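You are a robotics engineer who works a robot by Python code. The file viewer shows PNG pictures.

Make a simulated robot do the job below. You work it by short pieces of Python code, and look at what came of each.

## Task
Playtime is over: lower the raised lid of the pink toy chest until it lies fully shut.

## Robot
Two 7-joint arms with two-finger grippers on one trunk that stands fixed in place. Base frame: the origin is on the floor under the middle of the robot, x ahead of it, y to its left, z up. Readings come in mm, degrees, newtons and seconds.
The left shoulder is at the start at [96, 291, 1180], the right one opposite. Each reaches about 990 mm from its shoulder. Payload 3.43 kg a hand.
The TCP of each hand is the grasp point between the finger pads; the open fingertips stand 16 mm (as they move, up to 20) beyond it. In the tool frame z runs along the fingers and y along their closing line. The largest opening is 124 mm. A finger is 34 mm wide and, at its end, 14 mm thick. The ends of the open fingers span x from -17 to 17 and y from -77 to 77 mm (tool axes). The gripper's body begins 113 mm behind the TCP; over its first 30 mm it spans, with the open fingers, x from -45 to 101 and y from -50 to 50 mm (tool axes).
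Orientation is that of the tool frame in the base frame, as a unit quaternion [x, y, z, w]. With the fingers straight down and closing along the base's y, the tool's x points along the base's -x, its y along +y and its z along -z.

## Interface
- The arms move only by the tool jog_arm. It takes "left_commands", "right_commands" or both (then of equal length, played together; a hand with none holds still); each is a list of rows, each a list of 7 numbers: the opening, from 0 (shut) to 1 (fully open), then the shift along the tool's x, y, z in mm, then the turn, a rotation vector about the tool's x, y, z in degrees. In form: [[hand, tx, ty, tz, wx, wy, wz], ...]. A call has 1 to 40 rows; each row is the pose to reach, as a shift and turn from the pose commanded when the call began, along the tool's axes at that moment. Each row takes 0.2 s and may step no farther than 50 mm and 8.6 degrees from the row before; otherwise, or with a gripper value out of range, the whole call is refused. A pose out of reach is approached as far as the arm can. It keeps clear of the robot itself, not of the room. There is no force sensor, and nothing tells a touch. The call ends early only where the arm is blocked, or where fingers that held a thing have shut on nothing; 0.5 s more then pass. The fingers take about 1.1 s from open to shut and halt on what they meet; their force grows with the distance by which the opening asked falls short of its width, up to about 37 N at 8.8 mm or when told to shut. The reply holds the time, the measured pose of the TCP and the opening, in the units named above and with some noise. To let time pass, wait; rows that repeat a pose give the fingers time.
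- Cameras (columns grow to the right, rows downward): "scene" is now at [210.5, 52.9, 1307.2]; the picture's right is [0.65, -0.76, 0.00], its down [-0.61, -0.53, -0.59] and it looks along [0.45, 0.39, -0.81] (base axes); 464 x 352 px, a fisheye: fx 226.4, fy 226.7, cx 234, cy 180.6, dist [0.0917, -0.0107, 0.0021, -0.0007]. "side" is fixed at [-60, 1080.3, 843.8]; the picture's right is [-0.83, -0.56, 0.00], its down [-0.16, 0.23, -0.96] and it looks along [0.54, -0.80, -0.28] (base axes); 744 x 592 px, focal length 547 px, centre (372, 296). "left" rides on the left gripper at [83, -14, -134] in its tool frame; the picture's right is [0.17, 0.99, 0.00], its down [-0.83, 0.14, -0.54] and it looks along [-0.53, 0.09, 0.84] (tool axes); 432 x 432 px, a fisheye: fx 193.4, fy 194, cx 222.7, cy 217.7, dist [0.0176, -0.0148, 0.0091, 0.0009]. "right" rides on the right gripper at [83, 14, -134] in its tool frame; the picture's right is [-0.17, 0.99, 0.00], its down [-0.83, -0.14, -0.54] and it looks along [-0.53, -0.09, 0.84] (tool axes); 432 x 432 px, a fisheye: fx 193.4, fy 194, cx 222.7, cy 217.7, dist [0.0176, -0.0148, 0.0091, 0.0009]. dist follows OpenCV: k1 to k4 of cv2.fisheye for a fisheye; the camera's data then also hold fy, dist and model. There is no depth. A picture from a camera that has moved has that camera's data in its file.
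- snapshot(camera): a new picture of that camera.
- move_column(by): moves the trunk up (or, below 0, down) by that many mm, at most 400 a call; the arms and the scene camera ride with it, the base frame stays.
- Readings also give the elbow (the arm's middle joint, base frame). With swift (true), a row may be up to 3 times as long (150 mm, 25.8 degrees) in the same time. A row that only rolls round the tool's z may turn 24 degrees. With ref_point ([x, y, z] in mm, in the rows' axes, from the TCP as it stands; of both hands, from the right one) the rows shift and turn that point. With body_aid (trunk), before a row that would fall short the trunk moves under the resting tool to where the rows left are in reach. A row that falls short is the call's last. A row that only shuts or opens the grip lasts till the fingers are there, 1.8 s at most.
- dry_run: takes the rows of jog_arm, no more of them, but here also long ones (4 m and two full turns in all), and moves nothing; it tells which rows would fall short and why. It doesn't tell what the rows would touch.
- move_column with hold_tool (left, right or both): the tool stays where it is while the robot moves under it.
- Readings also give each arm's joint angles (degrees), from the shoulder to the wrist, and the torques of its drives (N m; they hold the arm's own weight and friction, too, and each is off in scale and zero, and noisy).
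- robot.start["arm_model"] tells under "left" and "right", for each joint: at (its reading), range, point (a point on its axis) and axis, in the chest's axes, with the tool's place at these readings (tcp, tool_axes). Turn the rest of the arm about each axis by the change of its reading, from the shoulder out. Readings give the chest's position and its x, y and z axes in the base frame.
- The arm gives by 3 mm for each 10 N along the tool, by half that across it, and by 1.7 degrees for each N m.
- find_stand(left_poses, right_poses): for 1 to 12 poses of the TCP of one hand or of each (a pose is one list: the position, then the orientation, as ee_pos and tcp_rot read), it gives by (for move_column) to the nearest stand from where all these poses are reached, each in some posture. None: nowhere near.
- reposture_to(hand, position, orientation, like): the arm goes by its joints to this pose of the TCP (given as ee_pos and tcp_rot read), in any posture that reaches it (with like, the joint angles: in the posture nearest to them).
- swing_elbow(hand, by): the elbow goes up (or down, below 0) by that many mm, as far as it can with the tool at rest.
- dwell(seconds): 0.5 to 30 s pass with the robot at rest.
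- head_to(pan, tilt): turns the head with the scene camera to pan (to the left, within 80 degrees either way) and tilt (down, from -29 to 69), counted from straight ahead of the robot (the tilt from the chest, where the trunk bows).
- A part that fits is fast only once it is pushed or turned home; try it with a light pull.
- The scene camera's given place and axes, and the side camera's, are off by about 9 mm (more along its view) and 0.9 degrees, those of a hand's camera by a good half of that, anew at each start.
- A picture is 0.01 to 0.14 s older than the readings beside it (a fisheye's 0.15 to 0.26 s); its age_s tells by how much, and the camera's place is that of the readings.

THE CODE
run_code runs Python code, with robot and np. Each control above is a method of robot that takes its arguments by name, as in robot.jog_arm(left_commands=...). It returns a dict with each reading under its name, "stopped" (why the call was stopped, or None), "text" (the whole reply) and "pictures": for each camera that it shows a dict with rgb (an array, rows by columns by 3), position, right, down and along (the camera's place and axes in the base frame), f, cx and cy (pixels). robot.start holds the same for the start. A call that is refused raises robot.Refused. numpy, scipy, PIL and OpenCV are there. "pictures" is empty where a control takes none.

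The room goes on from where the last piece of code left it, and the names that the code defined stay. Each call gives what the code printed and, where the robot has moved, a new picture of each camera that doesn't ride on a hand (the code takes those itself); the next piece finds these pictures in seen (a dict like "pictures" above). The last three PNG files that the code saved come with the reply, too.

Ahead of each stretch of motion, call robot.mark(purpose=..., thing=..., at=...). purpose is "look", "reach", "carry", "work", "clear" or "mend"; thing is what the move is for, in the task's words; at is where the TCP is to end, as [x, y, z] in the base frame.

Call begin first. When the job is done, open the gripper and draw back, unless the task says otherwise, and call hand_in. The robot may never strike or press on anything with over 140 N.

Request:
begin()

```text
The code runs in /workdir/runs/start0.
time_s: 0.0
left_ee_pos: [407.4, 576.4, 869.2]
left_tcp_rot: [0.0, 1.0, 0.0, 0.0]
left_gripper_width: 124.3
left_joint angles: [19.4, 106.4, 1.7, 116.8, -70.7, 8.1, 120.5]
left_joint torques: [9.92, 19.8, 9.92, -1.87, 0.01, 0.12, -0.15]
left_elbow: [156.6, 658.7, 1275.8]
right_ee_pos: [429.2, 60.2, 926.3]
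right_tcp_rot: [0.0, 1.0, -0.001, 0.0]
right_gripper_width: 123.9
right_joint angles: [139.0, -6.4, -92.6, 102.0, -82.8, 13.5, -161.1]
right_joint torques: [21.95, 2.16, 9.69, 0.64, -0.04, 0.0, -0.07]
right_elbow: [459.8, -212.7, 1274.7]
trunk travel left (down, up): [-332.0, 259.0]
chest position: [79.7, 0.1, 1190.8]
chest axes: [[0.8271, -0.0002, -0.562], [0.0002, 1.0, 0.0], [0.562, -0.0001, 0.8271]]
head pan, tilt: [40.8, 53.7]
at 0 s; pictures: scene, side
```

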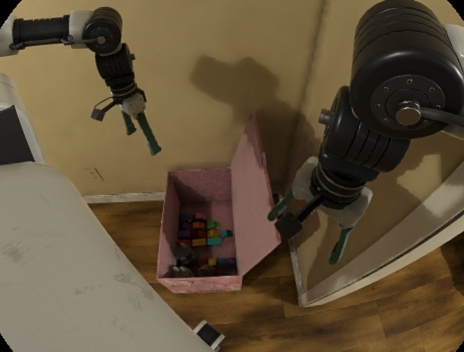

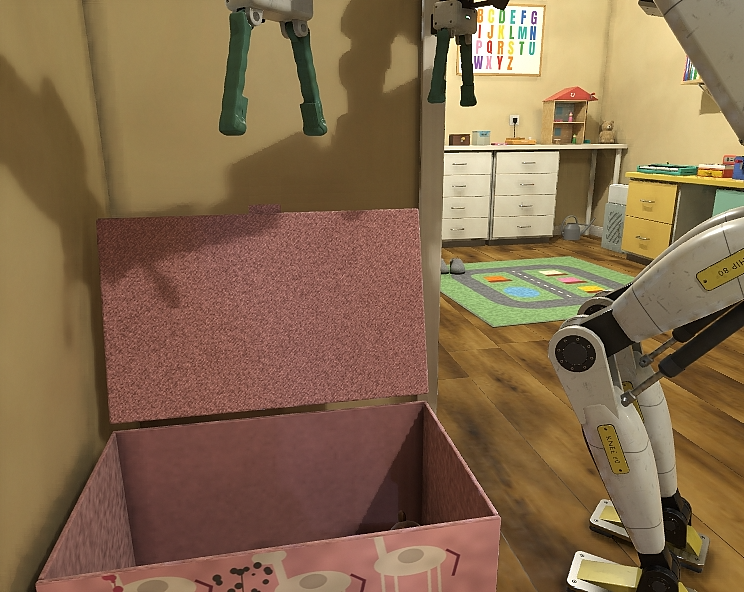

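```python
from PIL import Image
import cv2, json
print(robot.start.keys())
P={}
for c in ['scene','side','left','right']:
    r=robot.snapshot(camera=c)
    P[c]=r['pictures'][c]
    print(c,{k:v for k,v in P[c].items() if k!='rgb'})
def save(p,name,s=3,box=None):
    im=Image.fromarray(p['rgb'].astype(np.uint8))
    if box: im=im.crop(box)
    im=im.resize((int(im.width*s),int(im.height*s)),Image.BICUBIC); im.save(name)
save(P['scene'],'scene.png',3); save(P['left'],'left.png',2.5); save(P['right'],'right.png',2.5)
print(robot.start['arm_model'])
```

```text
dict_keys(['stopped', 'text', 'time_s', 'left_ee_pos', 'left_tcp_rot', 'left_gripper_width', 'left_joint angles', 'left_joint torques', 'left_elbow', 'right_ee_pos', 'right_tcp_rot', 'right_gripper_width', 'right_joint angles', 'right_joint torques', 'right_elbow', 'trunk travel left (down, up)', 'chest position', 'chest axes', 'head pan, tilt', 'pictures', 'arm_model'])
scene {'position': array([ 210.5,   52.9, 1307.2]), 'right': array([ 0.6527, -0.7576,  0.    ]), 'down': array([-0.6103, -0.5258, -0.5926]), 'along': array([ 0.4489,  0.3868, -0.8055]), 'f': 226.4, 'cx': 234.0, 'cy': 180.6, 'fy': 226.7, 'dist': array([ 0.0917, -0.0107,  0.0021, -0.0007]), 'model': 'fisheye', 'age_s': 0.258}
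side {'position': array([ -60. , 1080.3,  843.8]), 'right': array([-0.8294, -0.5587,  0.    ]), 'down': array([-0.1558,  0.2313, -0.9603]), 'along': array([ 0.5365, -0.7965, -0.2789]), 'f': 547.0, 'cx': 372.0, 'cy': 296.0, 'age_s': 0.081}
left {'position': array([ 324. ,  562. , 1000.8]), 'right': array([-0.1651,  0.9862, -0.0011]), 'down': array([0.83  , 0.1396, 0.54  ]), 'along': array([ 0.5327,  0.0883, -0.8417]), 'f': 193.4, 'cx': 222.7, 'cy': 217.7, 'fy': 194.0, 'dist': array([ 0.0176, -0.0148,  0.0091,  0.0009]), 'model': 'fisheye', 'age_s': 0.175}
right {'position': array([ 347.7,   74.7, 1058.5]), 'right': array([ 1.659e-01,  9.861e-01, -6.000e-04]), 'down': array([ 0.8309, -0.1394,  0.5388]), 'along': array([ 0.5312, -0.0898, -0.8425]), 'f': 193.4, 'cx': 222.7, 'cy': 217.7, 'fy': 194.0, 'dist': array([ 0.0176, -0.0148,  0.0091,  0.0009]), 'model': 'fisheye', 'age_s': 0.216}
{'left': {'at': [19.37, 106.35, 1.7, 116.79, -70.74, 8.05, 120.53], 'range': [[-66.0, 170.0], [-23.0, 147.0], [-147.0, 147.0], [2.0, 144.0], [-84.0, 84.0], [-115.0, 115.0], [-172.0, 172.0]], 'point': [[20.0, 216.1, 0.0], [20.0, 291.0, 0.0], [9.2, 401.7, 30.7], [14.0, 659.9, 113.7], [265.6, 566.4, 181.5], [315.0, 576.0, 119.0], [345.9, 576.0, 73.5]], 'axis': [[0.0, -1.0, 0.0], [0.9434, 0.0, 0.3316], [0.0934, -0.9595, -0.2656], [0.3461, 0.2814, -0.895], [-0.3375, -0.8528, -0.3986], [-0.7123, 0.5082, -0.4841], [-0.5621, 0.0001, 0.8271]], 'slides': [False, False, False, False, False, False, False], 'tcp': [452.7, 576.0, -83.6], 'tool_axes': [[-0.8271, 0.0002, -0.5621], [0.0002, 1.0, 0.0], [0.5621, -0.0001, -0.8271]]}, 'right': {'at': [138.99, -6.42, -92.56, 101.97, -82.79, 13.53, -161.09], 'range': [[-66.0, 170.0], [-23.0, 147.0], [-147.0, 147.0], [2.0, 144.0], [-84.0, 84.0], [-115.0, 115.0], [-172.0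, 172.0]], 'point': [[20.0, -216.0, 0.0], [20.0, -291.0, 0.0], [95.3, -278.1, 86.6], [269.7, -216.1, 284.9], [242.1, 54.7, 234.4], [300.6, 60.7, 179.8], [331.5, 60.6, 134.3]], 'axis': [[0.0, -1.0, 0.0], [0.7545, 0.0, -0.6563], [0.6521, 0.1117, 0.7498], [-0.7571, 0.0444, 0.6518], [0.6298, 0.3152, 0.71], [-0.2675, 0.9461, -0.1827], [0.5617, -0.0009, -0.8273]], 'slides': [False, False, False, False, False, False, False], 'tcp': [438.3, 60.4, -22.9], 'tool_axes': [[-0.8273, 0.0002, -0.5617], [0.0007, 1.0, -0.0006], [0.5617, -0.0009, -0.8273]]}}
at 0 s; pictures: scene.png, left.png, right.png
```

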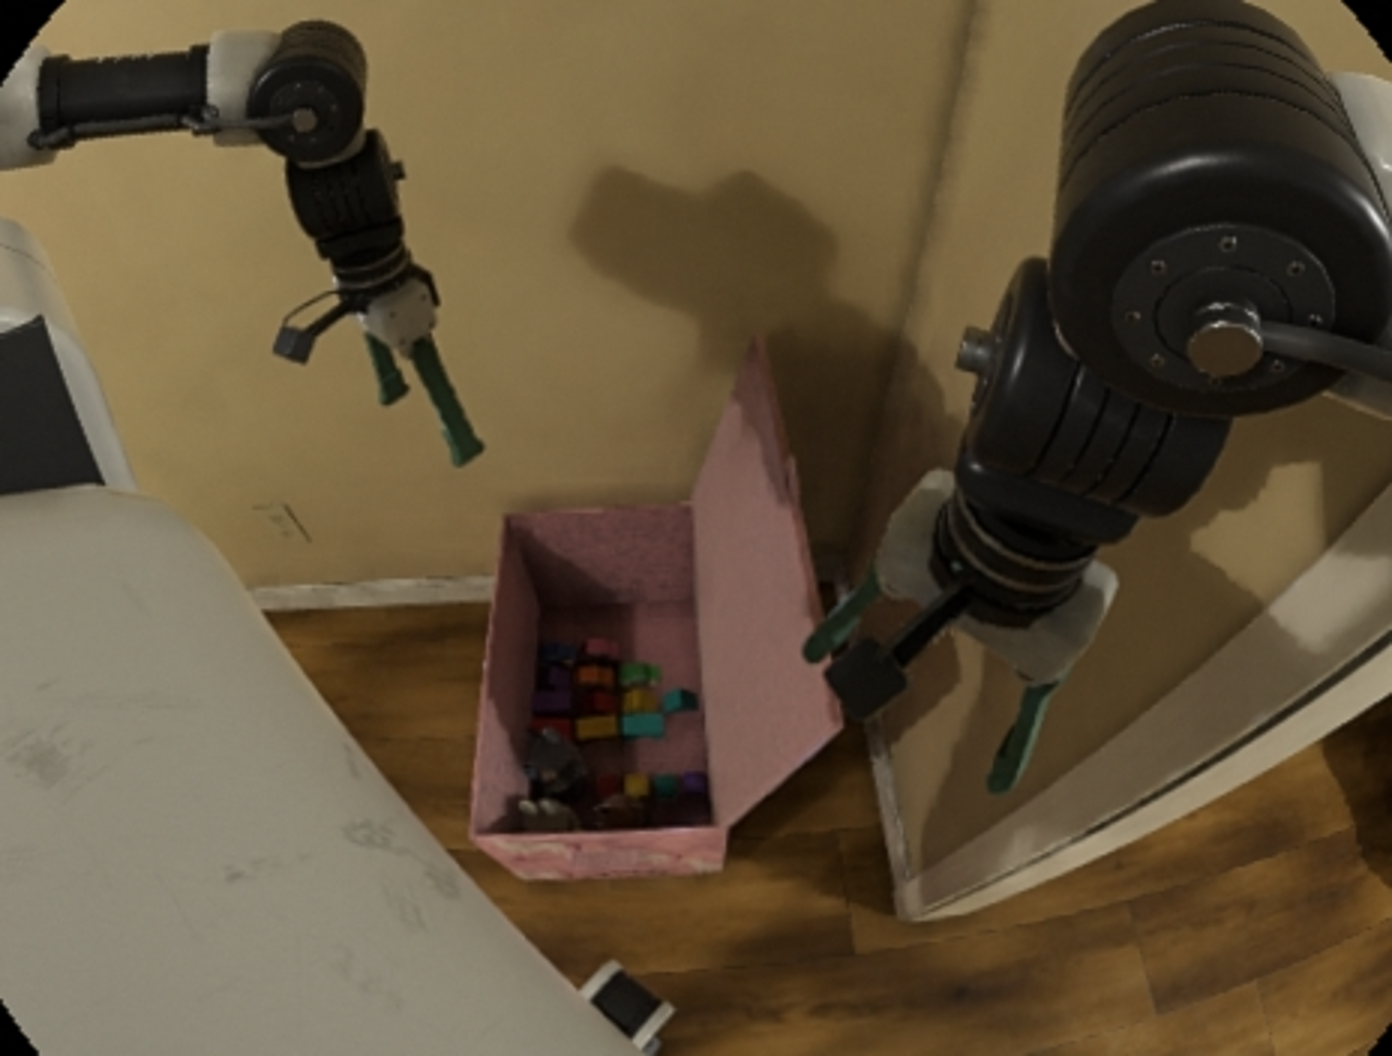

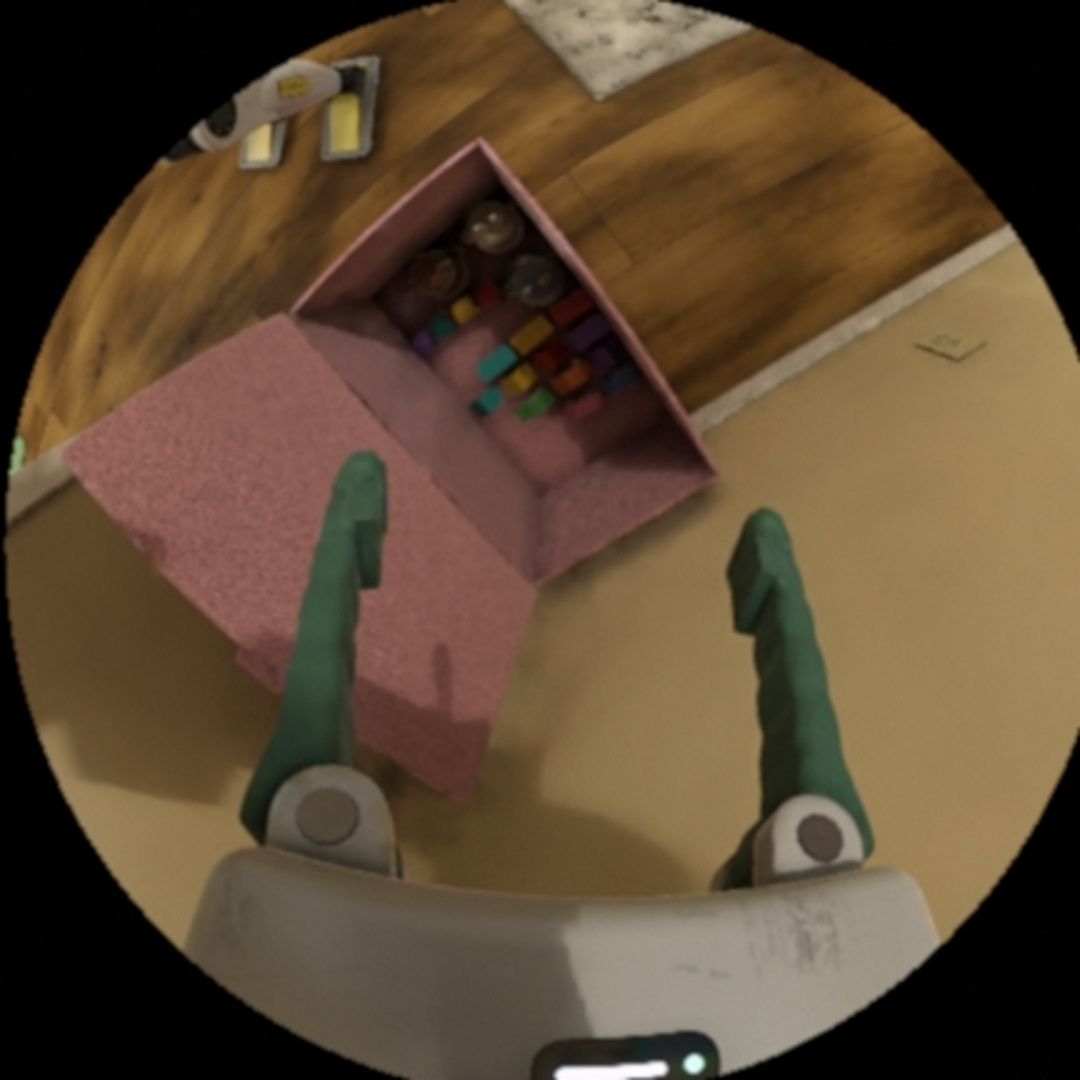

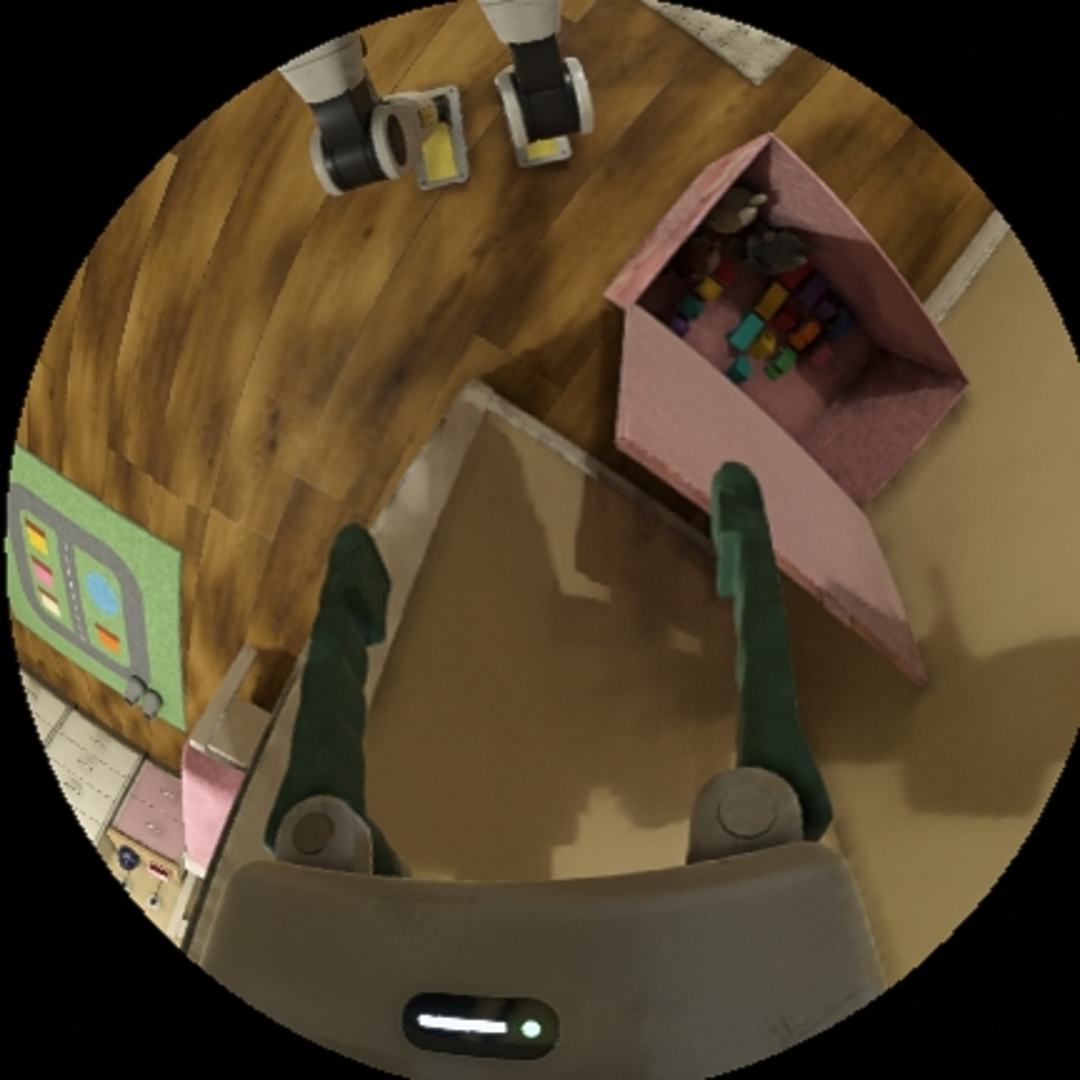

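```python
def ray(p,u,v):
    if p.get('model')=='fisheye':
        K=np.array([[p['f'],0,p['cx']],[0,p['fy'],p['cy']],[0,0,1.]])
        xd=(u-p['cx'])/p['f']; yd=(v-p['cy'])/p['fy']; td=np.hypot(xd,yd); k=p['dist']
        t=td
        for i in range(30):
            f=t*(1+k[0]*t**2+k[1]*t**4+k[2]*t**6+k[3]*t**8)-td
            t-=f/(1+3*k[0]*t**2+5*k[1]*t**4+7*k[2]*t**6+9*k[3]*t**8)
        d=np.array([np.sin(t)*xd/td,np.sin(t)*yd/td,np.cos(t)])
    else:
        d=np.array([(u-p['cx'])/p['f'],(v-p['cy'])/p['f'],1.]); d/=np.linalg.norm(d)
    return np.array(p['position']), d[0]*p['right']+d[1]*p['down']+d[2]*p['along']
def proj(p,X):
    X=np.array(X,float)-p['position']; x,y,z=X@p['right'],X@p['down'],X@p['along']
    if p.get('model')=='fisheye':
        r=np.hypot(x,y); t=np.arctan2(r,z); k=p['dist']; td=t*(1+k[0]*t**2+k[1]*t**4+k[2]*t**6+k[3]*t**8)
        return np.array([p['cx']+p['f']*td*x/r,p['cy']+p['fy']*td*y/r])
    return np.array([p['cx']+p['f']*x/z,p['cy']+p['f']*y/z])
def tri(obs):
    A=np.zeros((3,3));b=np.zeros(3)
    for p,u,v in obs:
        o,d=ray(p,u,v); d=d/np.linalg.norm(d); M=np.eye(3)-np.outer(d,d); A+=M; b+=M@o
    X=np.linalg.solve(A,b)
    return X,[np.round(proj(p,X)-[u,v],1) for p,u,v in obs]
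sc={'scene':3,'left':2.5,'right':2.5,'side':1}
pts={
'FN':{'scene':(471,834),'left':(479,138),'right':(771,131),'side':(500,517)},
'FF':{'scene':(504,515),'left':(718,473),'right':(969,381),'side':(36,581)},
'BN':{'scene':(724,828),'left':(291,310),'right':(607,294),'side':(426,401)},
'BF':{'scene':(694,502),'left':(536,586),'side':(114,431)},
'LN':{'scene':(841,724),'left':(64,452),'right':(617,440),'side':(418,209)},
'LF':{'scene':(755,338),'left':(468,802),'right':(925,686),'side':(97,219)},
'HN':{'scene':(726,828),'left':(287,312),'right':(626,311),'side':(427,393)},
'HF':{'left':(538,590),'side':(110,423)},
}
X={}
for k,o in pts.items():
    X[k],e=tri([(P[c],u/sc[c]-(0.5 if c!='side' else 0),v/sc[c]-(0.5 if c!='side' else 0)) for c,(u,v) in o.items()]); print(k,X[k].round(),e)
save(P['side'],'a.png',3,(60,170,480,470))
save(P['scene'],'b.png',8,(200,100,310,290))
save(P['right'],'c.png',7,(225,100,400,290))
```

```text
FN [153. 431. 324.] [array([ 2.8, -0.3]), array([ 0.4, -1.1]), array([ 2. , -0.4]), array([3.2, 1.4])]
FF [574. 857. 321.] [array([ 1.4, -1.1]), array([-0.5, -1.1]), array([1.7, 0.2]), array([5.2, 5.1])]
BN [408. 163. 314.] [array([3.7, 0.5]), array([-2. , -1.7]), array([6.9, 2.1]), array([6.1, 3.6])]
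BF [828. 605. 328.] [array([ 0.4, -1.6]), array([-0.4, -2.1]), array([0. , 0.3])]
LN [482. 103. 703.] [array([ 2.8, -1.9]), array([ 0. , -1.7]), array([ 2.4, -1.3]), array([1.6, 0.8])]
LF [903. 538. 701.] [array([ 1.7, -2.8]), array([-1.1, -3.7]), array([ 1.8, -0.9]), array([0.5, 0.7])]
HN [414. 169. 334.] [array([ 3. , -2.4]), array([-1.7, -0.3]), array([ 1.8, -3. ]), array([1.5, 3.2])]
HF [830. 611. 347.] [array([-0.2, -0.4]), array([-0.9, -0.4])]
at 0 s; pictures: a.png, b.png, c.png
```

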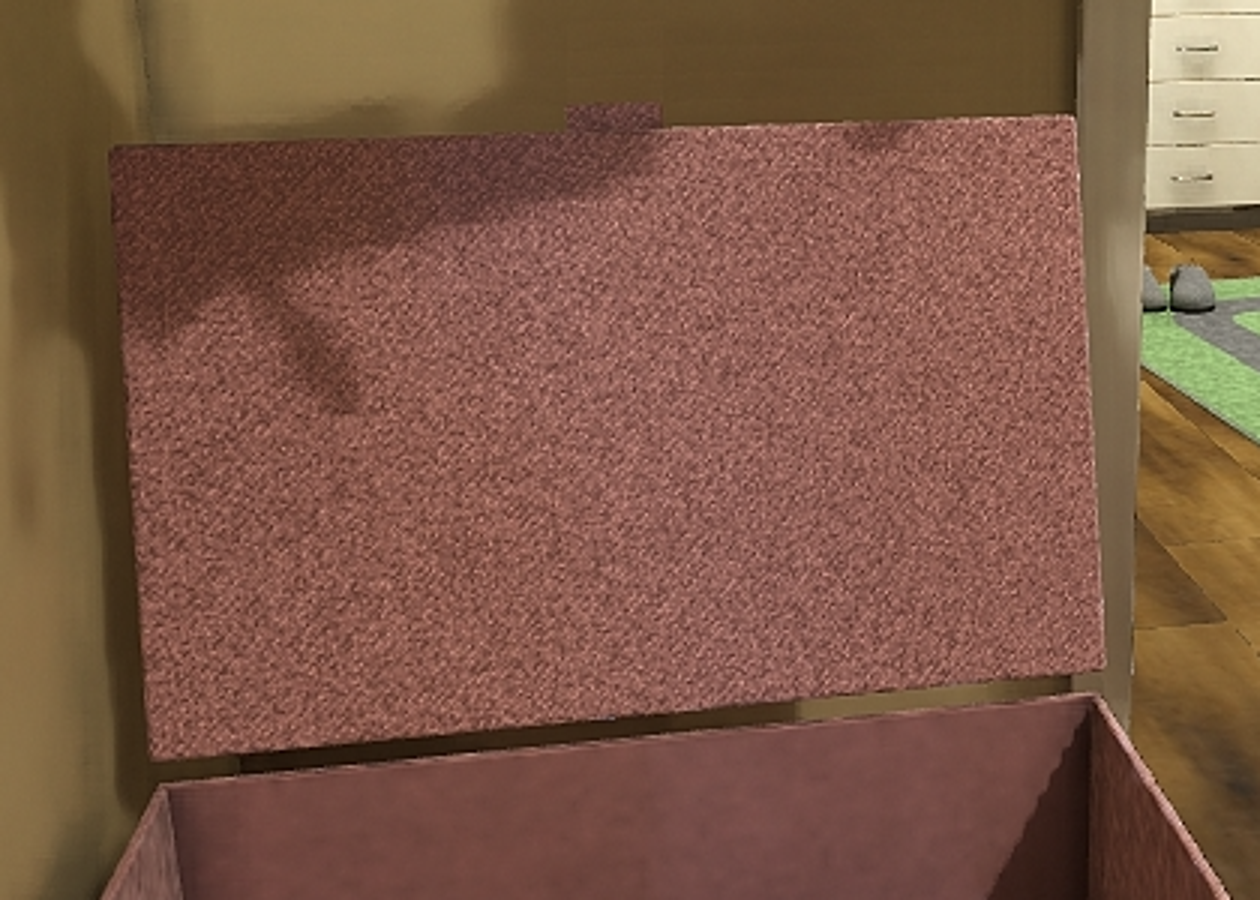

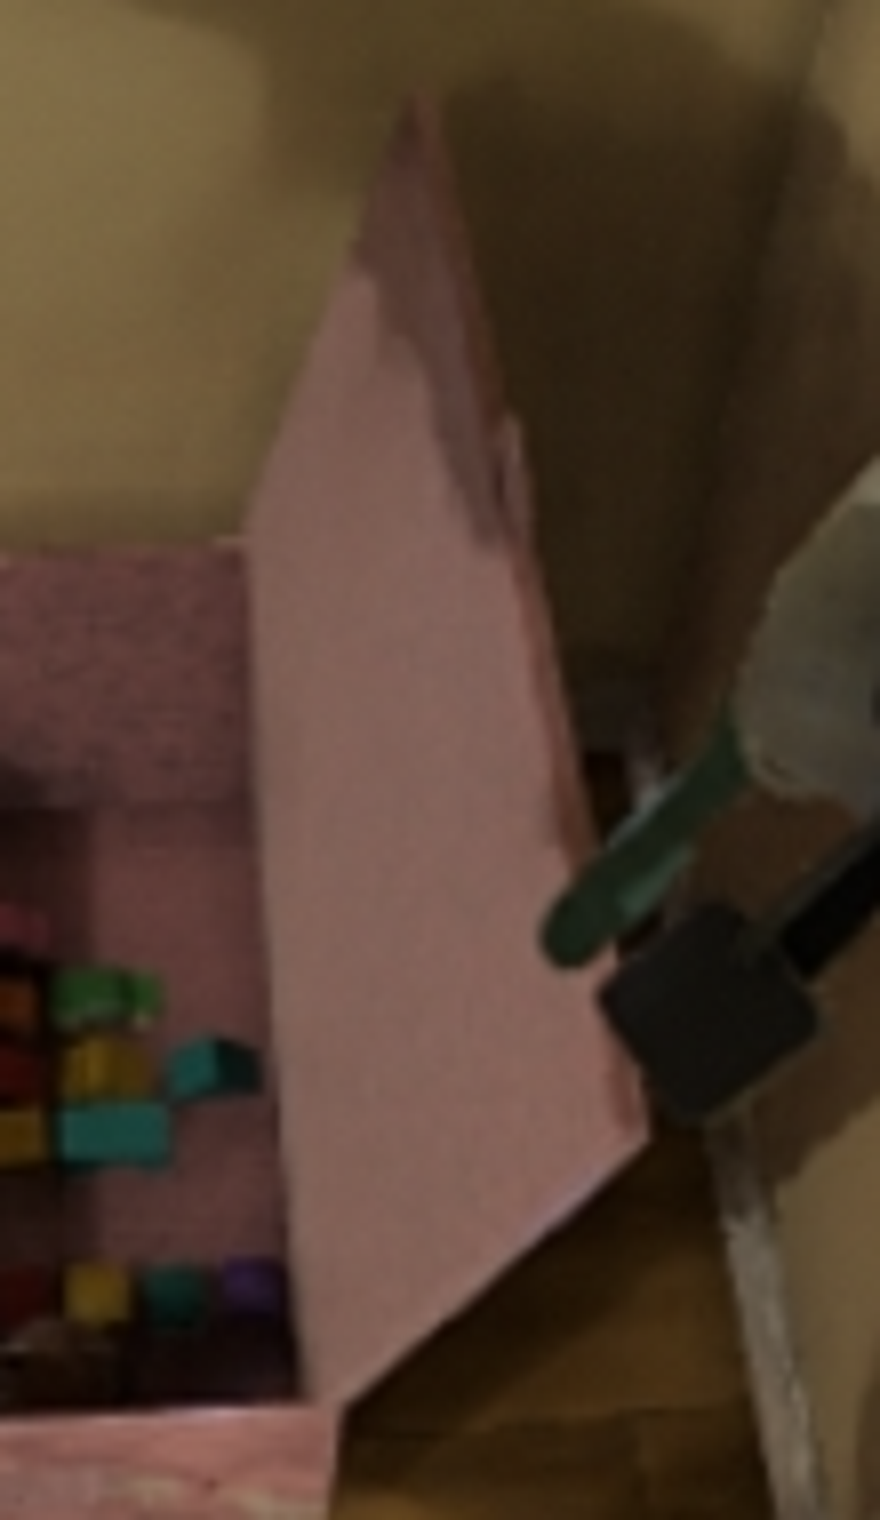

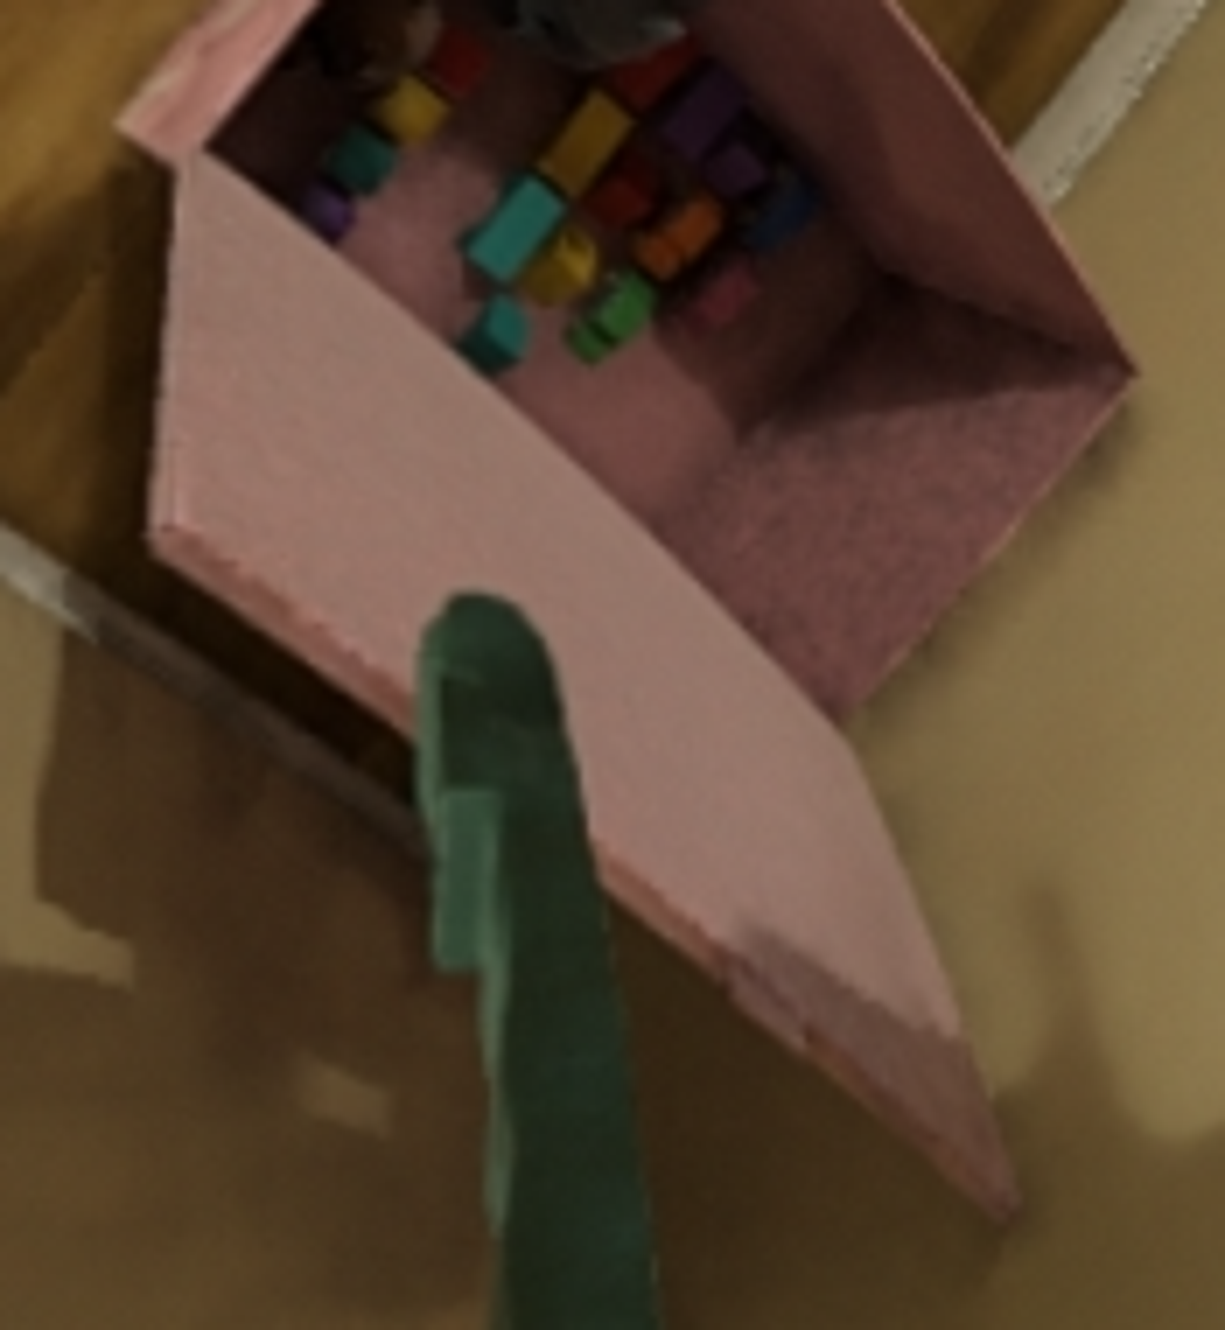

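```python
from PIL import ImageDraw
def avg(c,n=6):
    ps=[robot.snapshot(camera=c)['pictures'][c] for i in range(n)]
    p=dict(ps[-1]); p['rgb']=np.mean([q['rgb'].astype(float) for q in ps],0)
    for k in ['position','right','down','along']: p[k]=np.mean([q[k] for q in ps],0)
    return p
P={c:avg(c) for c in P}
def tiles(items,name,r=14,s=11,cols=4,gain=1.3):
    n=len(items); rows=(n+cols-1)//cols; w=2*r*s
    out=Image.new('RGB',(cols*(w+4),rows*(w+4)))
    for i,(p,u,v,lab) in enumerate(items):
        u=int(round(u));v=int(round(v))
        im=Image.fromarray(np.clip(p['rgb']*gain,0,255).astype(np.uint8)).crop((u-r,v-r,u+r,v+r)).resize((w,w),Image.BICUBIC)
        d=ImageDraw.Draw(im)
        for a in range(-r,r):
            for b in range(-r,r):
                if a%5==0 and b%5==0:
                    x=(a+r+.5)*s;y=(b+r+.5)*s; d.ellipse((x-1,y-1,x+1,y+1),fill='red' if a==b==0 else 'cyan')
        d.text((3,3),f'{lab} {u},{v}',fill='white')
        out.paste(im,((i%cols)*(w+4),(i//cols)*(w+4)))
    out.save(name)
it=[]
for c in ['side','left','right','scene']:
    for k in ['FN','FF','BN','BF','LN','LF']:
        if c in pts[k]:
            u,v=pts[k][c]; it.append((P[c],u/sc[c],v/sc[c],c+k))
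tiles(it[:12],'a.png'); tiles(it[12:],'b.png')
T=(X['LN']+X['LF'])/2+[0,0,8]
tiles([(P[c],*proj(P[c],T),c) for c in P],'c.png',r=25,s=12,cols=2,gain=1.8)
```

```text
at 0 s; pictures: a.png, b.png, c.png
```

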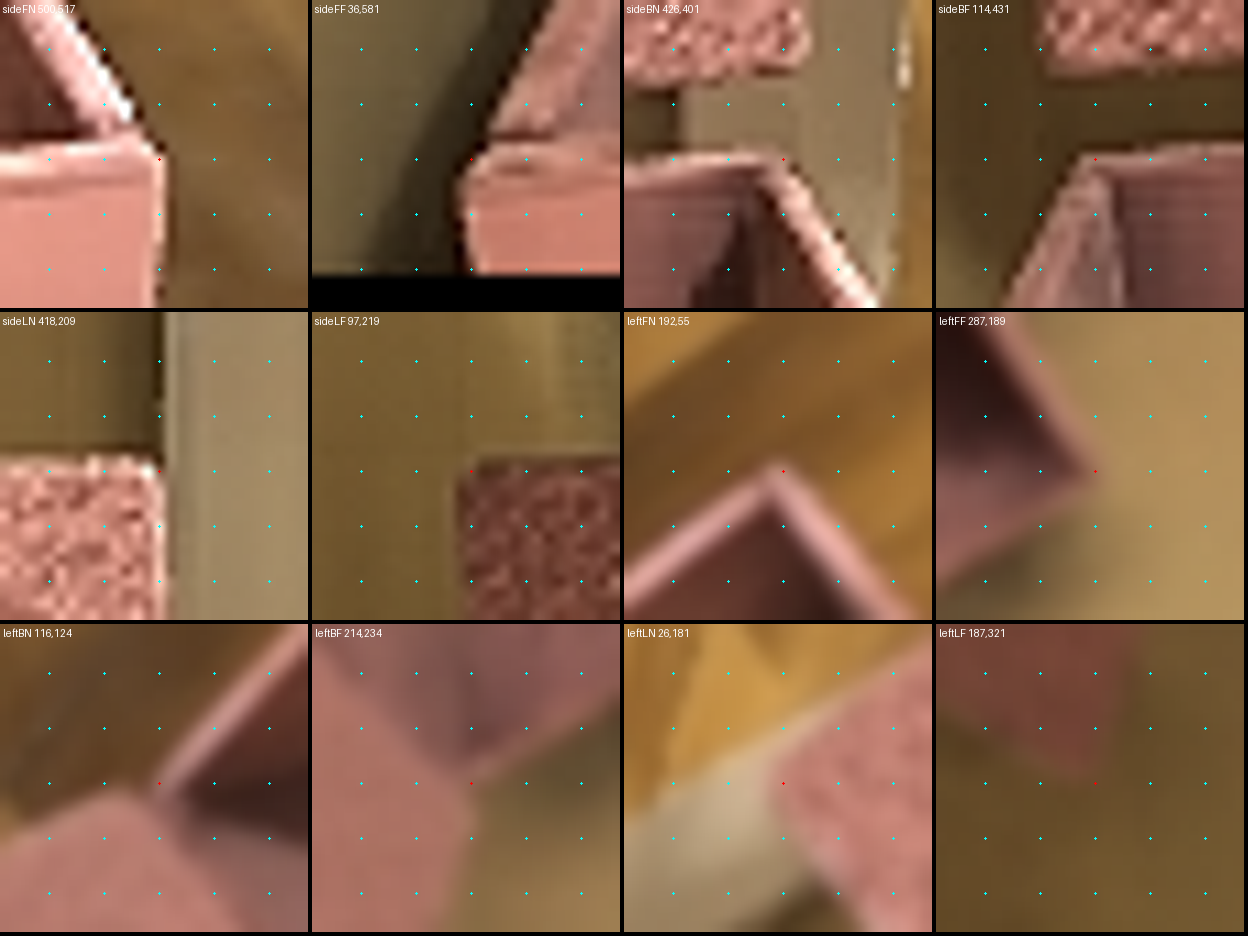

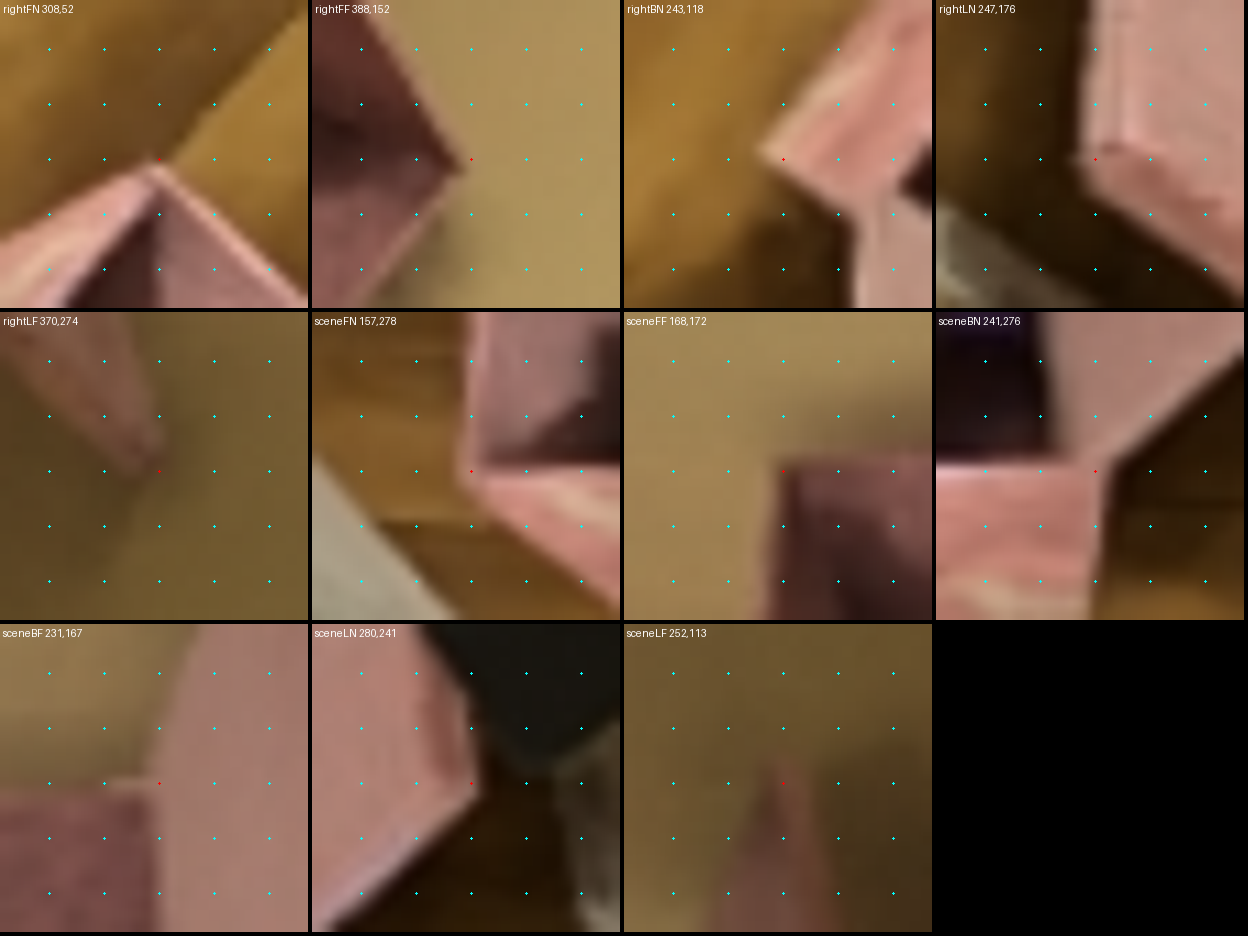

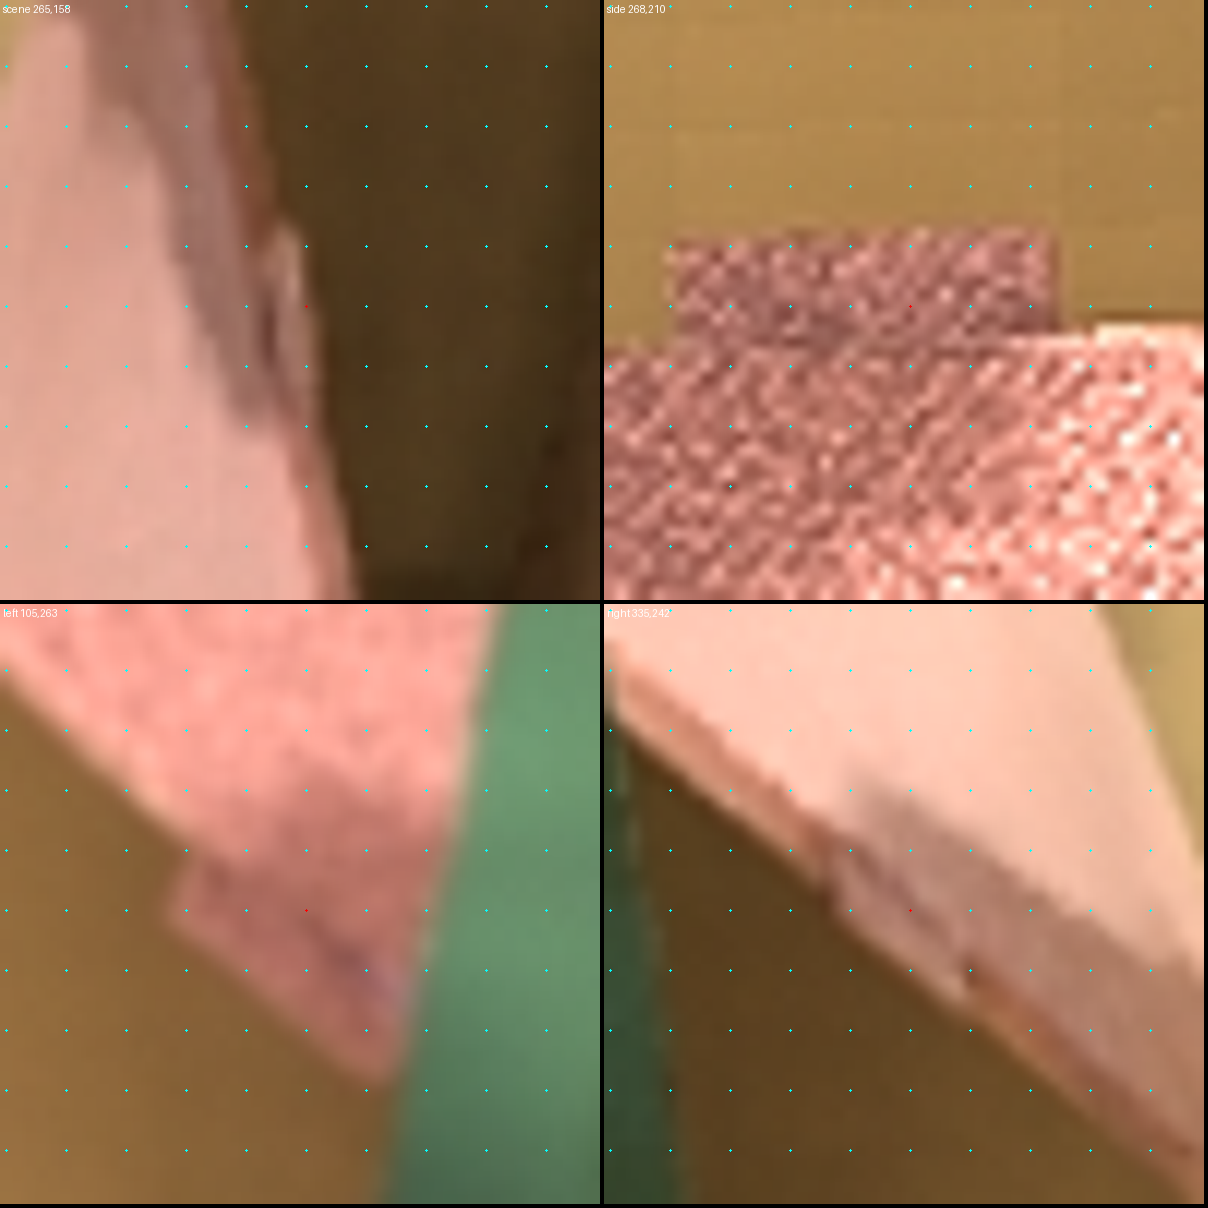

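```python
from scipy.spatial.transform import Rotation as R
S=robot.start
it=[]
for c,hs in [('side',['left','right']),('scene',['left','right']),('left',['left']),('right',['right'])]:
    for h in hs:
        for s in (1,-1):
            Xt=np.array(S[h+'_ee_pos'])+R.from_quat(S[h+'_tcp_rot']).apply([0,s*69.5,16])
            it.append((P[c],*proj(P[c],Xt),f'{c} {h} {s}'))
tiles(it,'a.png',r=22,s=7,gain=1.6)
```

```text
at 0 s; pictures: a.png
```

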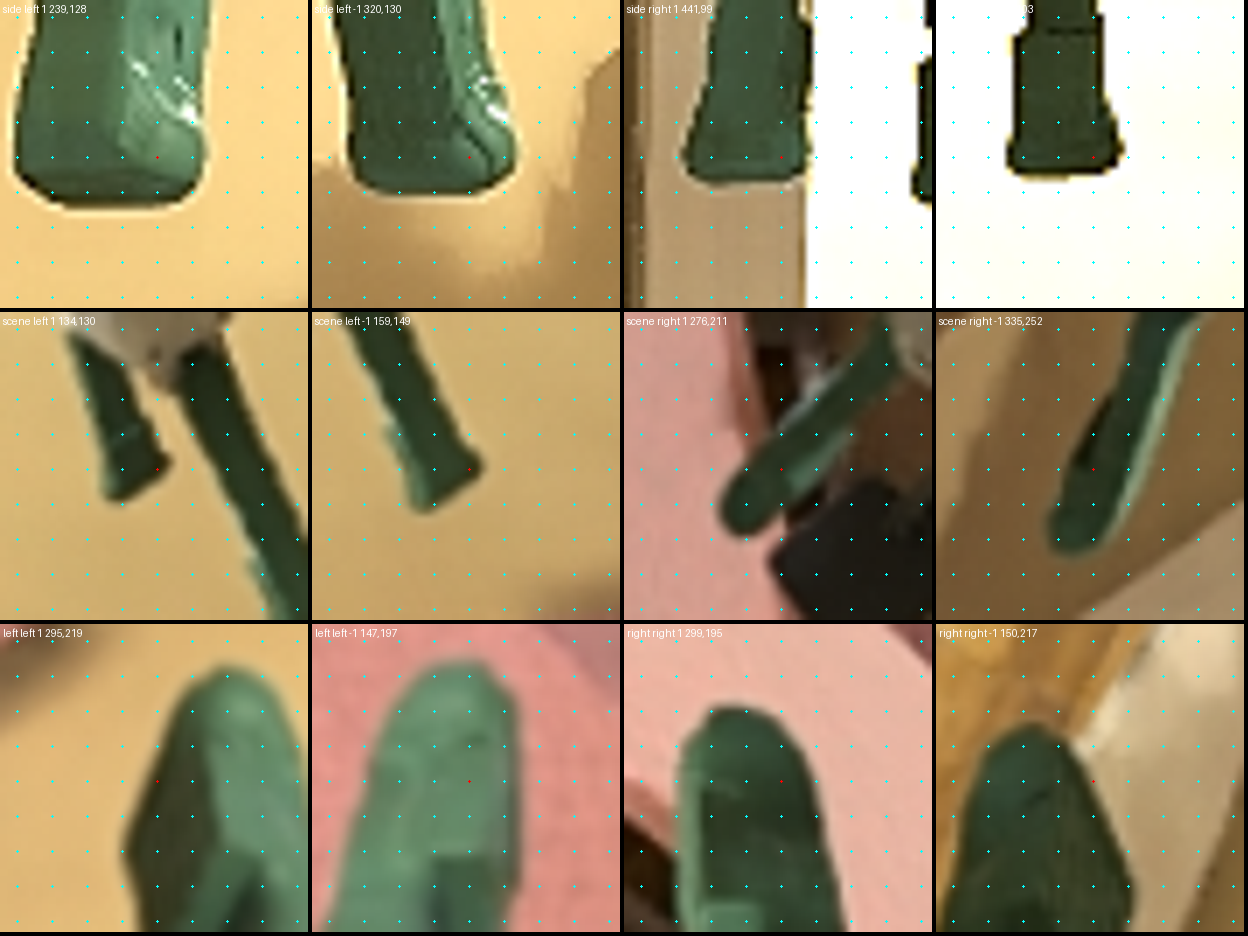

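```python
from scipy.optimize import least_squares
names=['x0','y0','yaw','W','D','H','t','th','hf','hz','L','tl','tw','tz']
g0=np.array([408,165,46,605,370,325,14,105,0,14,370,18,60,5.])
gs=np.array([100,100,10,50,50,50,5,10,5,8,50,10,20,3.])
Z=np.array([0,0,1.])
def frame(g):
    y=np.radians(g['yaw']); return np.array([g['x0'],g['y0'],0]),np.array([np.cos(y),np.sin(y),0]),np.array([-np.sin(y),np.cos(y),0])
def boxp(g,a,f,z):
    O,A,F=frame(g); return O+a*A+f*F+z*Z
def lidp(g,a,rho,nu,th=None):
    O,A,F=frame(g); t=np.radians(g['th'] if th is None else th)
    r=np.cos(t)*F+np.sin(t)*Z; n=-np.sin(t)*F+np.cos(t)*Z
    return O+a*A+g['hf']*F+(g['H']+g['hz'])*Z+(rho-g['hf'])*r+(nu-g['hz'])*n
def mp(g,k,th=None):
    W,D,H,L,t=g['W'],g['D'],g['H'],g['L'],g['t']
    return {'FN':lambda:boxp(g,0,D,H),'FF':lambda:boxp(g,W,D,H),'BN':lambda:boxp(g,0,0,H),'BF':lambda:boxp(g,W,0,H),
     'FN0':lambda:boxp(g,0,D,0),'BN0':lambda:boxp(g,0,0,0),
     'LNu':lambda:lidp(g,0,L,0,th),'LFu':lambda:lidp(g,W,L,0,th),'LNo':lambda:lidp(g,0,L,t,th),'LFo':lambda:lidp(g,W,L,t,th),
     'HN':lambda:lidp(g,0,0,0,th),'HF':lambda:lidp(g,W,0,0,th),
     'TN':lambda:lidp(g,W/2-g['tw']/2,L+g['tl'],g['tz'],th),'TF':lambda:lidp(g,W/2+g['tw']/2,L+g['tl'],g['tz'],th)}[k]()
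OBS=[('side',P['side'],dict(FN=(500.4,517),FF=(35,582.5),BN=(425.5,400.2),BF=(113,430.7),LNu=(418.2,208.2),LFu=(95.5,218.2),HN=(428.5,392.3),HF=(109.7,423.5),TF=(248,204.3),TN=(280.3,203.5))),
('left',P['left'],dict(FN=(191.5,54),FF=(288,189.7),BN=(114.3,125.3),HN=(112.3,124),LNu=(24,180.3),LFu=(187,321.7),HF=(214.7,236),TN=(93.3,263.7))),
('right',P['right'],dict(FN=(307.5,52),FF=(387.8,153),BN0=(240.5,117.3),LNo=(245.7,178),LNu=(249,174.3),LFo=(368.7,275),LFu=(370.7,272))),
('scene',P['scene'],dict(FN=(155.8,278.7),FF=(167,170.7),LNo=(281,242.3),LNu=(276.7,242.3),LFo=(253.3,111),LFu=(251,111),FN0=(174.5,292.3),BN0=(240.3,289.2)))]
def tip(h,s): return np.array(S[h+'_ee_pos'])+R.from_quat(S[h+'_tcp_rot']).apply([0,s*69.5,16])
FIX=[('side',P['side'],tip('left',1),(232,134.5)),('side',P['side'],tip('left',-1),(314.7,135)),('side',P['side'],tip('right',1),(436.3,102.2)),('side',P['side'],tip('right',-1),np.round(proj(P['side'],tip('right',-1)))+[-4.5,2.3]),
('scene',P['scene'],tip('left',1),(132,132)),('scene',P['scene'],tip('left',-1),(156.7,152.6))]
cams=['side','left','right','scene']
def corr(p,d):
    q=dict(p); M=np.array([p['right'],p['down'],p['along']]).T
    q['position']=p['position']+M@d[:3]; M=M@R.from_rotvec(np.radians(d[3:])).as_matrix()
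    q['right'],q['down'],q['along']=M.T; return q
csig={'side':[5,5,9,.6,.6,.6],'scene':[5,5,9,.6,.6,.6],'left':[3,3,5,.35,.35,.35],'right':[3,3,5,.35,.35,.35]}
def unpack(x):
    return dict(zip(names,x[:len(names)])),{c:x[len(names)+6*i:len(names)+6*i+6] for i,c in enumerate(cams)}
def res(x):
    g,C=unpack(x); r=[(x[:len(names)]-g0)/gs,[(g['L']-g['D'])/3]]
    for c in cams: r.append(C[c]/csig[c])
    for c,p,o in OBS:
        q=corr(p,C[c])
        for k,uv in o.items(): r.append((proj(q,mp(g,k))-uv)/0.6)
    for c,p,Xt,uv in FIX: r.append((proj(corr(p,C[c]),Xt)-uv)/1.0)
    return np.concatenate(r)
sol=least_squares(res,np.r_[g0,np.zeros(24)])
G,C=unpack(sol.x); sd=np.sqrt(np.diag(np.linalg.inv(sol.jac.T@sol.jac)))
for n,s in zip(names,sd): print(n,round(G[n],1),round(s,1))
print({c:C[c].round(2) for c in C}, sol.cost)
for c,p,o in OBS: print(c,{k:tuple((proj(corr(p,C[c]),mp(G,k))-uv).round(1).tolist()) for k,uv in o.items()})
O,A,F=frame(G)
def loc(X): X=np.array(X)-O; return np.array([X@A,X@F,X[2]])
def onz(p,u,v,z=0):
    o,d=ray(p,u,v); return o+d*(z-o[2])/d[2]
for c,u,v in [('scene',270/3,612/3),('scene',490/3,601/3),('scene',897/3,915/3),('scene',865/3,725/3),('right',475/2.5,378/2.5),('right',700/2.5,533/2.5),('left',690/2.5,415/2.5),('left',1005/2.5,226/2.5)]:
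    print(c,loc(onz(corr(P[c],C[c]),u,v)).round())
for th in [G['th'],90,60,30,0]: print(th,lidp(G,G['W']/2,G['L']+20,8,th).round())
print(loc(S['left_ee_pos']),loc(S['right_ee_pos']),loc([96,291,1180]),loc([96,-291,1180]),loc(S['right_elbow']))
```

```text
x0 415.9 2.2
y0 169.4 2.8
yaw 45.1 0.2
W 603.3 2.8
D 370.2 2.1
H 330.4 2.7
t 11.9 1.2
th 105.1 0.4
hf -2.1 0.8
hz 15.9 1.4
L 372.8 2.0
tl 18.3 1.0
tw 60.3 1.5
tz 4.8 2.5
{'side': array([ 8.58, -2.72, -2.41,  0.17, -0.2 ,  0.37]), 'left': array([-2.53, -2.11,  1.39,  0.06, -0.26,  0.34]), 'right': array([ 2.66, -1.84, -7.8 , -0.05,  0.15,  0.57]), 'scene': array([ 5.07, -6.52, -0.27,  0.39,  0.26, -0.31])} 25.514380947876212
side {'FN': (-0.0, -0.2), 'FF': (0.3, 0.5), 'BN': (0.4, -0.4), 'BF': (-0.2, -0.2), 'LNu': (-0.4, 0.0), 'LFu': (0.0, 0.2), 'HN': (-0.5, 0.4), 'HF': (-0.3, -0.3), 'TF': (0.5, -0.0), 'TN': (0.2, -0.1)}
left {'FN': (-0.0, -0.2), 'FF': (0.1, 0.4), 'BN': (-0.7, 0.3), 'HN': (0.4, -0.0), 'LNu': (-0.2, -0.1), 'LFu': (0.1, -1.1), 'HF': (0.2, 0.9), 'TN': (-0.3, -0.3)}
right {'FN': (-0.3, -0.1), 'FF': (-0.2, -0.3), 'BN0': (0.2, 0.0), 'LNo': (0.0, -0.2), 'LNu': (0.5, -0.4), 'LFo': (-0.5, -0.2), 'LFu': (0.2, 1.4)}
scene {'FN': (0.6, 0.7), 'FF': (0.3, 0.0), 'LNo': (-0.2, -0.4), 'LNu': (0.3, -0.4), 'LFo': (0.3, 0.1), 'LFu': (0.1, -0.4), 'FN0': (-0.8, -0.0), 'BN0': (-0.5, 0.1)}
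scene [ 612. 1052.    0.]
scene [617. 477.   0.]
scene [-124. -318.    0.]
scene [ 259. -325.    0.]
right [-120. -311.    0.]
right [ 573. -322.    0.]
left [628. 395.   0.]
left [ 624. 1427.    0.]
105.08124659091838 [698. 315. 730.]
90 [625. 387. 741.]
60 [485. 526. 684.]
30 [385. 626. 537.]
0 [350. 660. 338.]
[282.50551017 293.12912243 869.2       ] [-67.96859598 -86.48328637 926.3       ] [-139.45208601  312.49163847 1180.        ] [-551.94066892  -98.08986253 1180.        ] [-239.79735946 -300.69263734 1274.7       ]
at 0 s; pictures: none, as the robot has not moved
```

```python
def grip_pose(g,th,psi=0,phi=0,depth=15,tipz=19,nu=7,da=0):
    O,A,F=frame(g); t=np.radians(th)
    r=np.cos(t)*F+np.sin(t)*Z; n=-np.sin(t)*F+np.cos(t)*Z
    M=np.array([-A,-n,-r]).T
    Rm=R.from_rotvec(A*np.radians(phi))*R.from_matrix(M)*R.from_rotvec([0,-np.radians(psi),0])
    # deepest fingertip corner reaches 'depth' over the tab
    c=lidp(g,g['W']/2+da,g['L']+g['tl']-depth+17*abs(np.sin(np.radians(psi))),nu,th)
    return c-Rm.apply([0,0,tipz]),Rm
for psi in [0,15,30,45]:
  for phi in [0,20,40]:
    poses=[]
    for th in [105,90,75,60,45,30,15,0]:
        p,Rm=grip_pose(G,th,psi,phi*(105-th)/105); poses.append(list(map(float,np.r_[p,Rm.as_quat()])))
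    r=robot.find_stand(left_poses=poses)
    print(psi,phi,Rm.apply([0,0,1]).round(2),r['text'][:300].replace('\n',' | '))
```

```text
0 0 [ 0.71 -0.71  0.  ] by: None
0 20 [ 0.67 -0.66 -0.34] by: None
0 40 [ 0.54 -0.54 -0.64] by: None
15 0 [ 0.87 -0.5   0.  ] by: None
15 20 [ 0.83 -0.46 -0.33] by: None
15 40 [ 0.71 -0.34 -0.62] by: None
30 0 [ 0.97 -0.26  0.  ] by: None
30 20 [ 0.93 -0.22 -0.3 ] by: None
30 40 [ 0.82 -0.11 -0.56] by: None
45 0 [1. 0. 0.] by: None
45 20 [ 0.97  0.03 -0.24] by: None
45 40 [ 0.88  0.12 -0.45] by: None
at 0 s; pictures: scene, side
```

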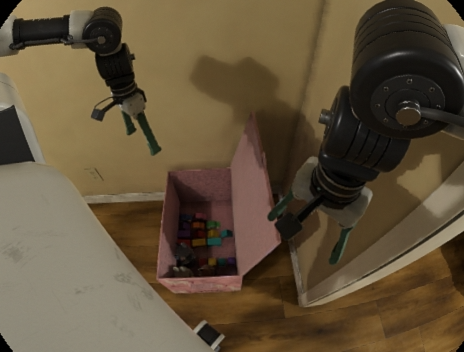

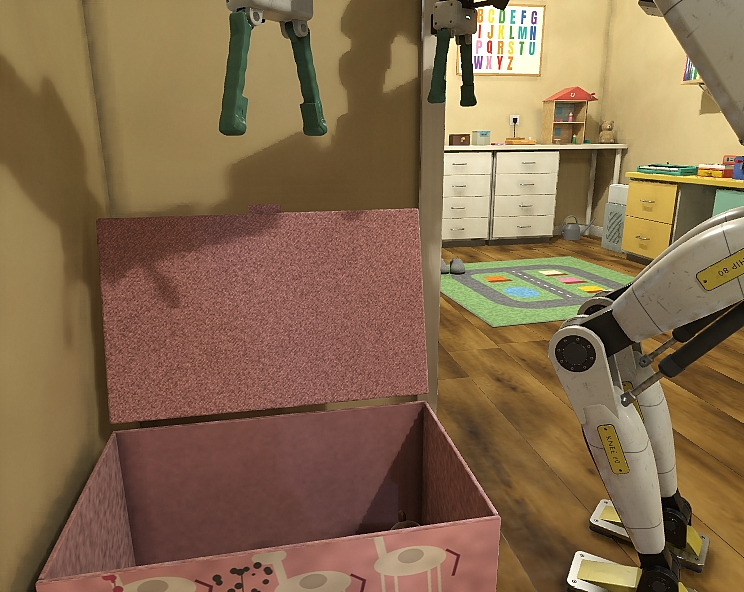

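```python
import time
def pl(p,Rm): return list(map(float,np.r_[p,Rm.as_quat()]))
t0=time.time()
for psi in [0,30,45]:
  for phi in [0,40]:
    out=[]
    for th in [105,90,60,30,15,0]:
        p,Rm=grip_pose(G,th,psi,phi*(105-th)/105)
        r=robot.find_stand(left_poses=[pl(p,Rm)]); out.append(r.get('by'))
    print(psi,phi,out,round(time.time()-t0))
```

```text
0 0 [-100.0, 0.0, 0.0, -200.0, -300.0, None] 0
0 40 [-100.0, 0.0, 0.0, -100.0, -200.0, -300.0] 1
30 0 [0.0, 0.0, 0.0, -100.0, -300.0, -300.0] 2
30 40 [0.0, 0.0, 0.0, 0.0, -100.0, -300.0] 2
45 0 [0.0, 0.0, 0.0, -100.0, -300.0, -300.0] 2
45 40 [0.0, 0.0, 0.0, 0.0, -100.0, -300.0] 3
at 0 s; pictures: scene, side
```

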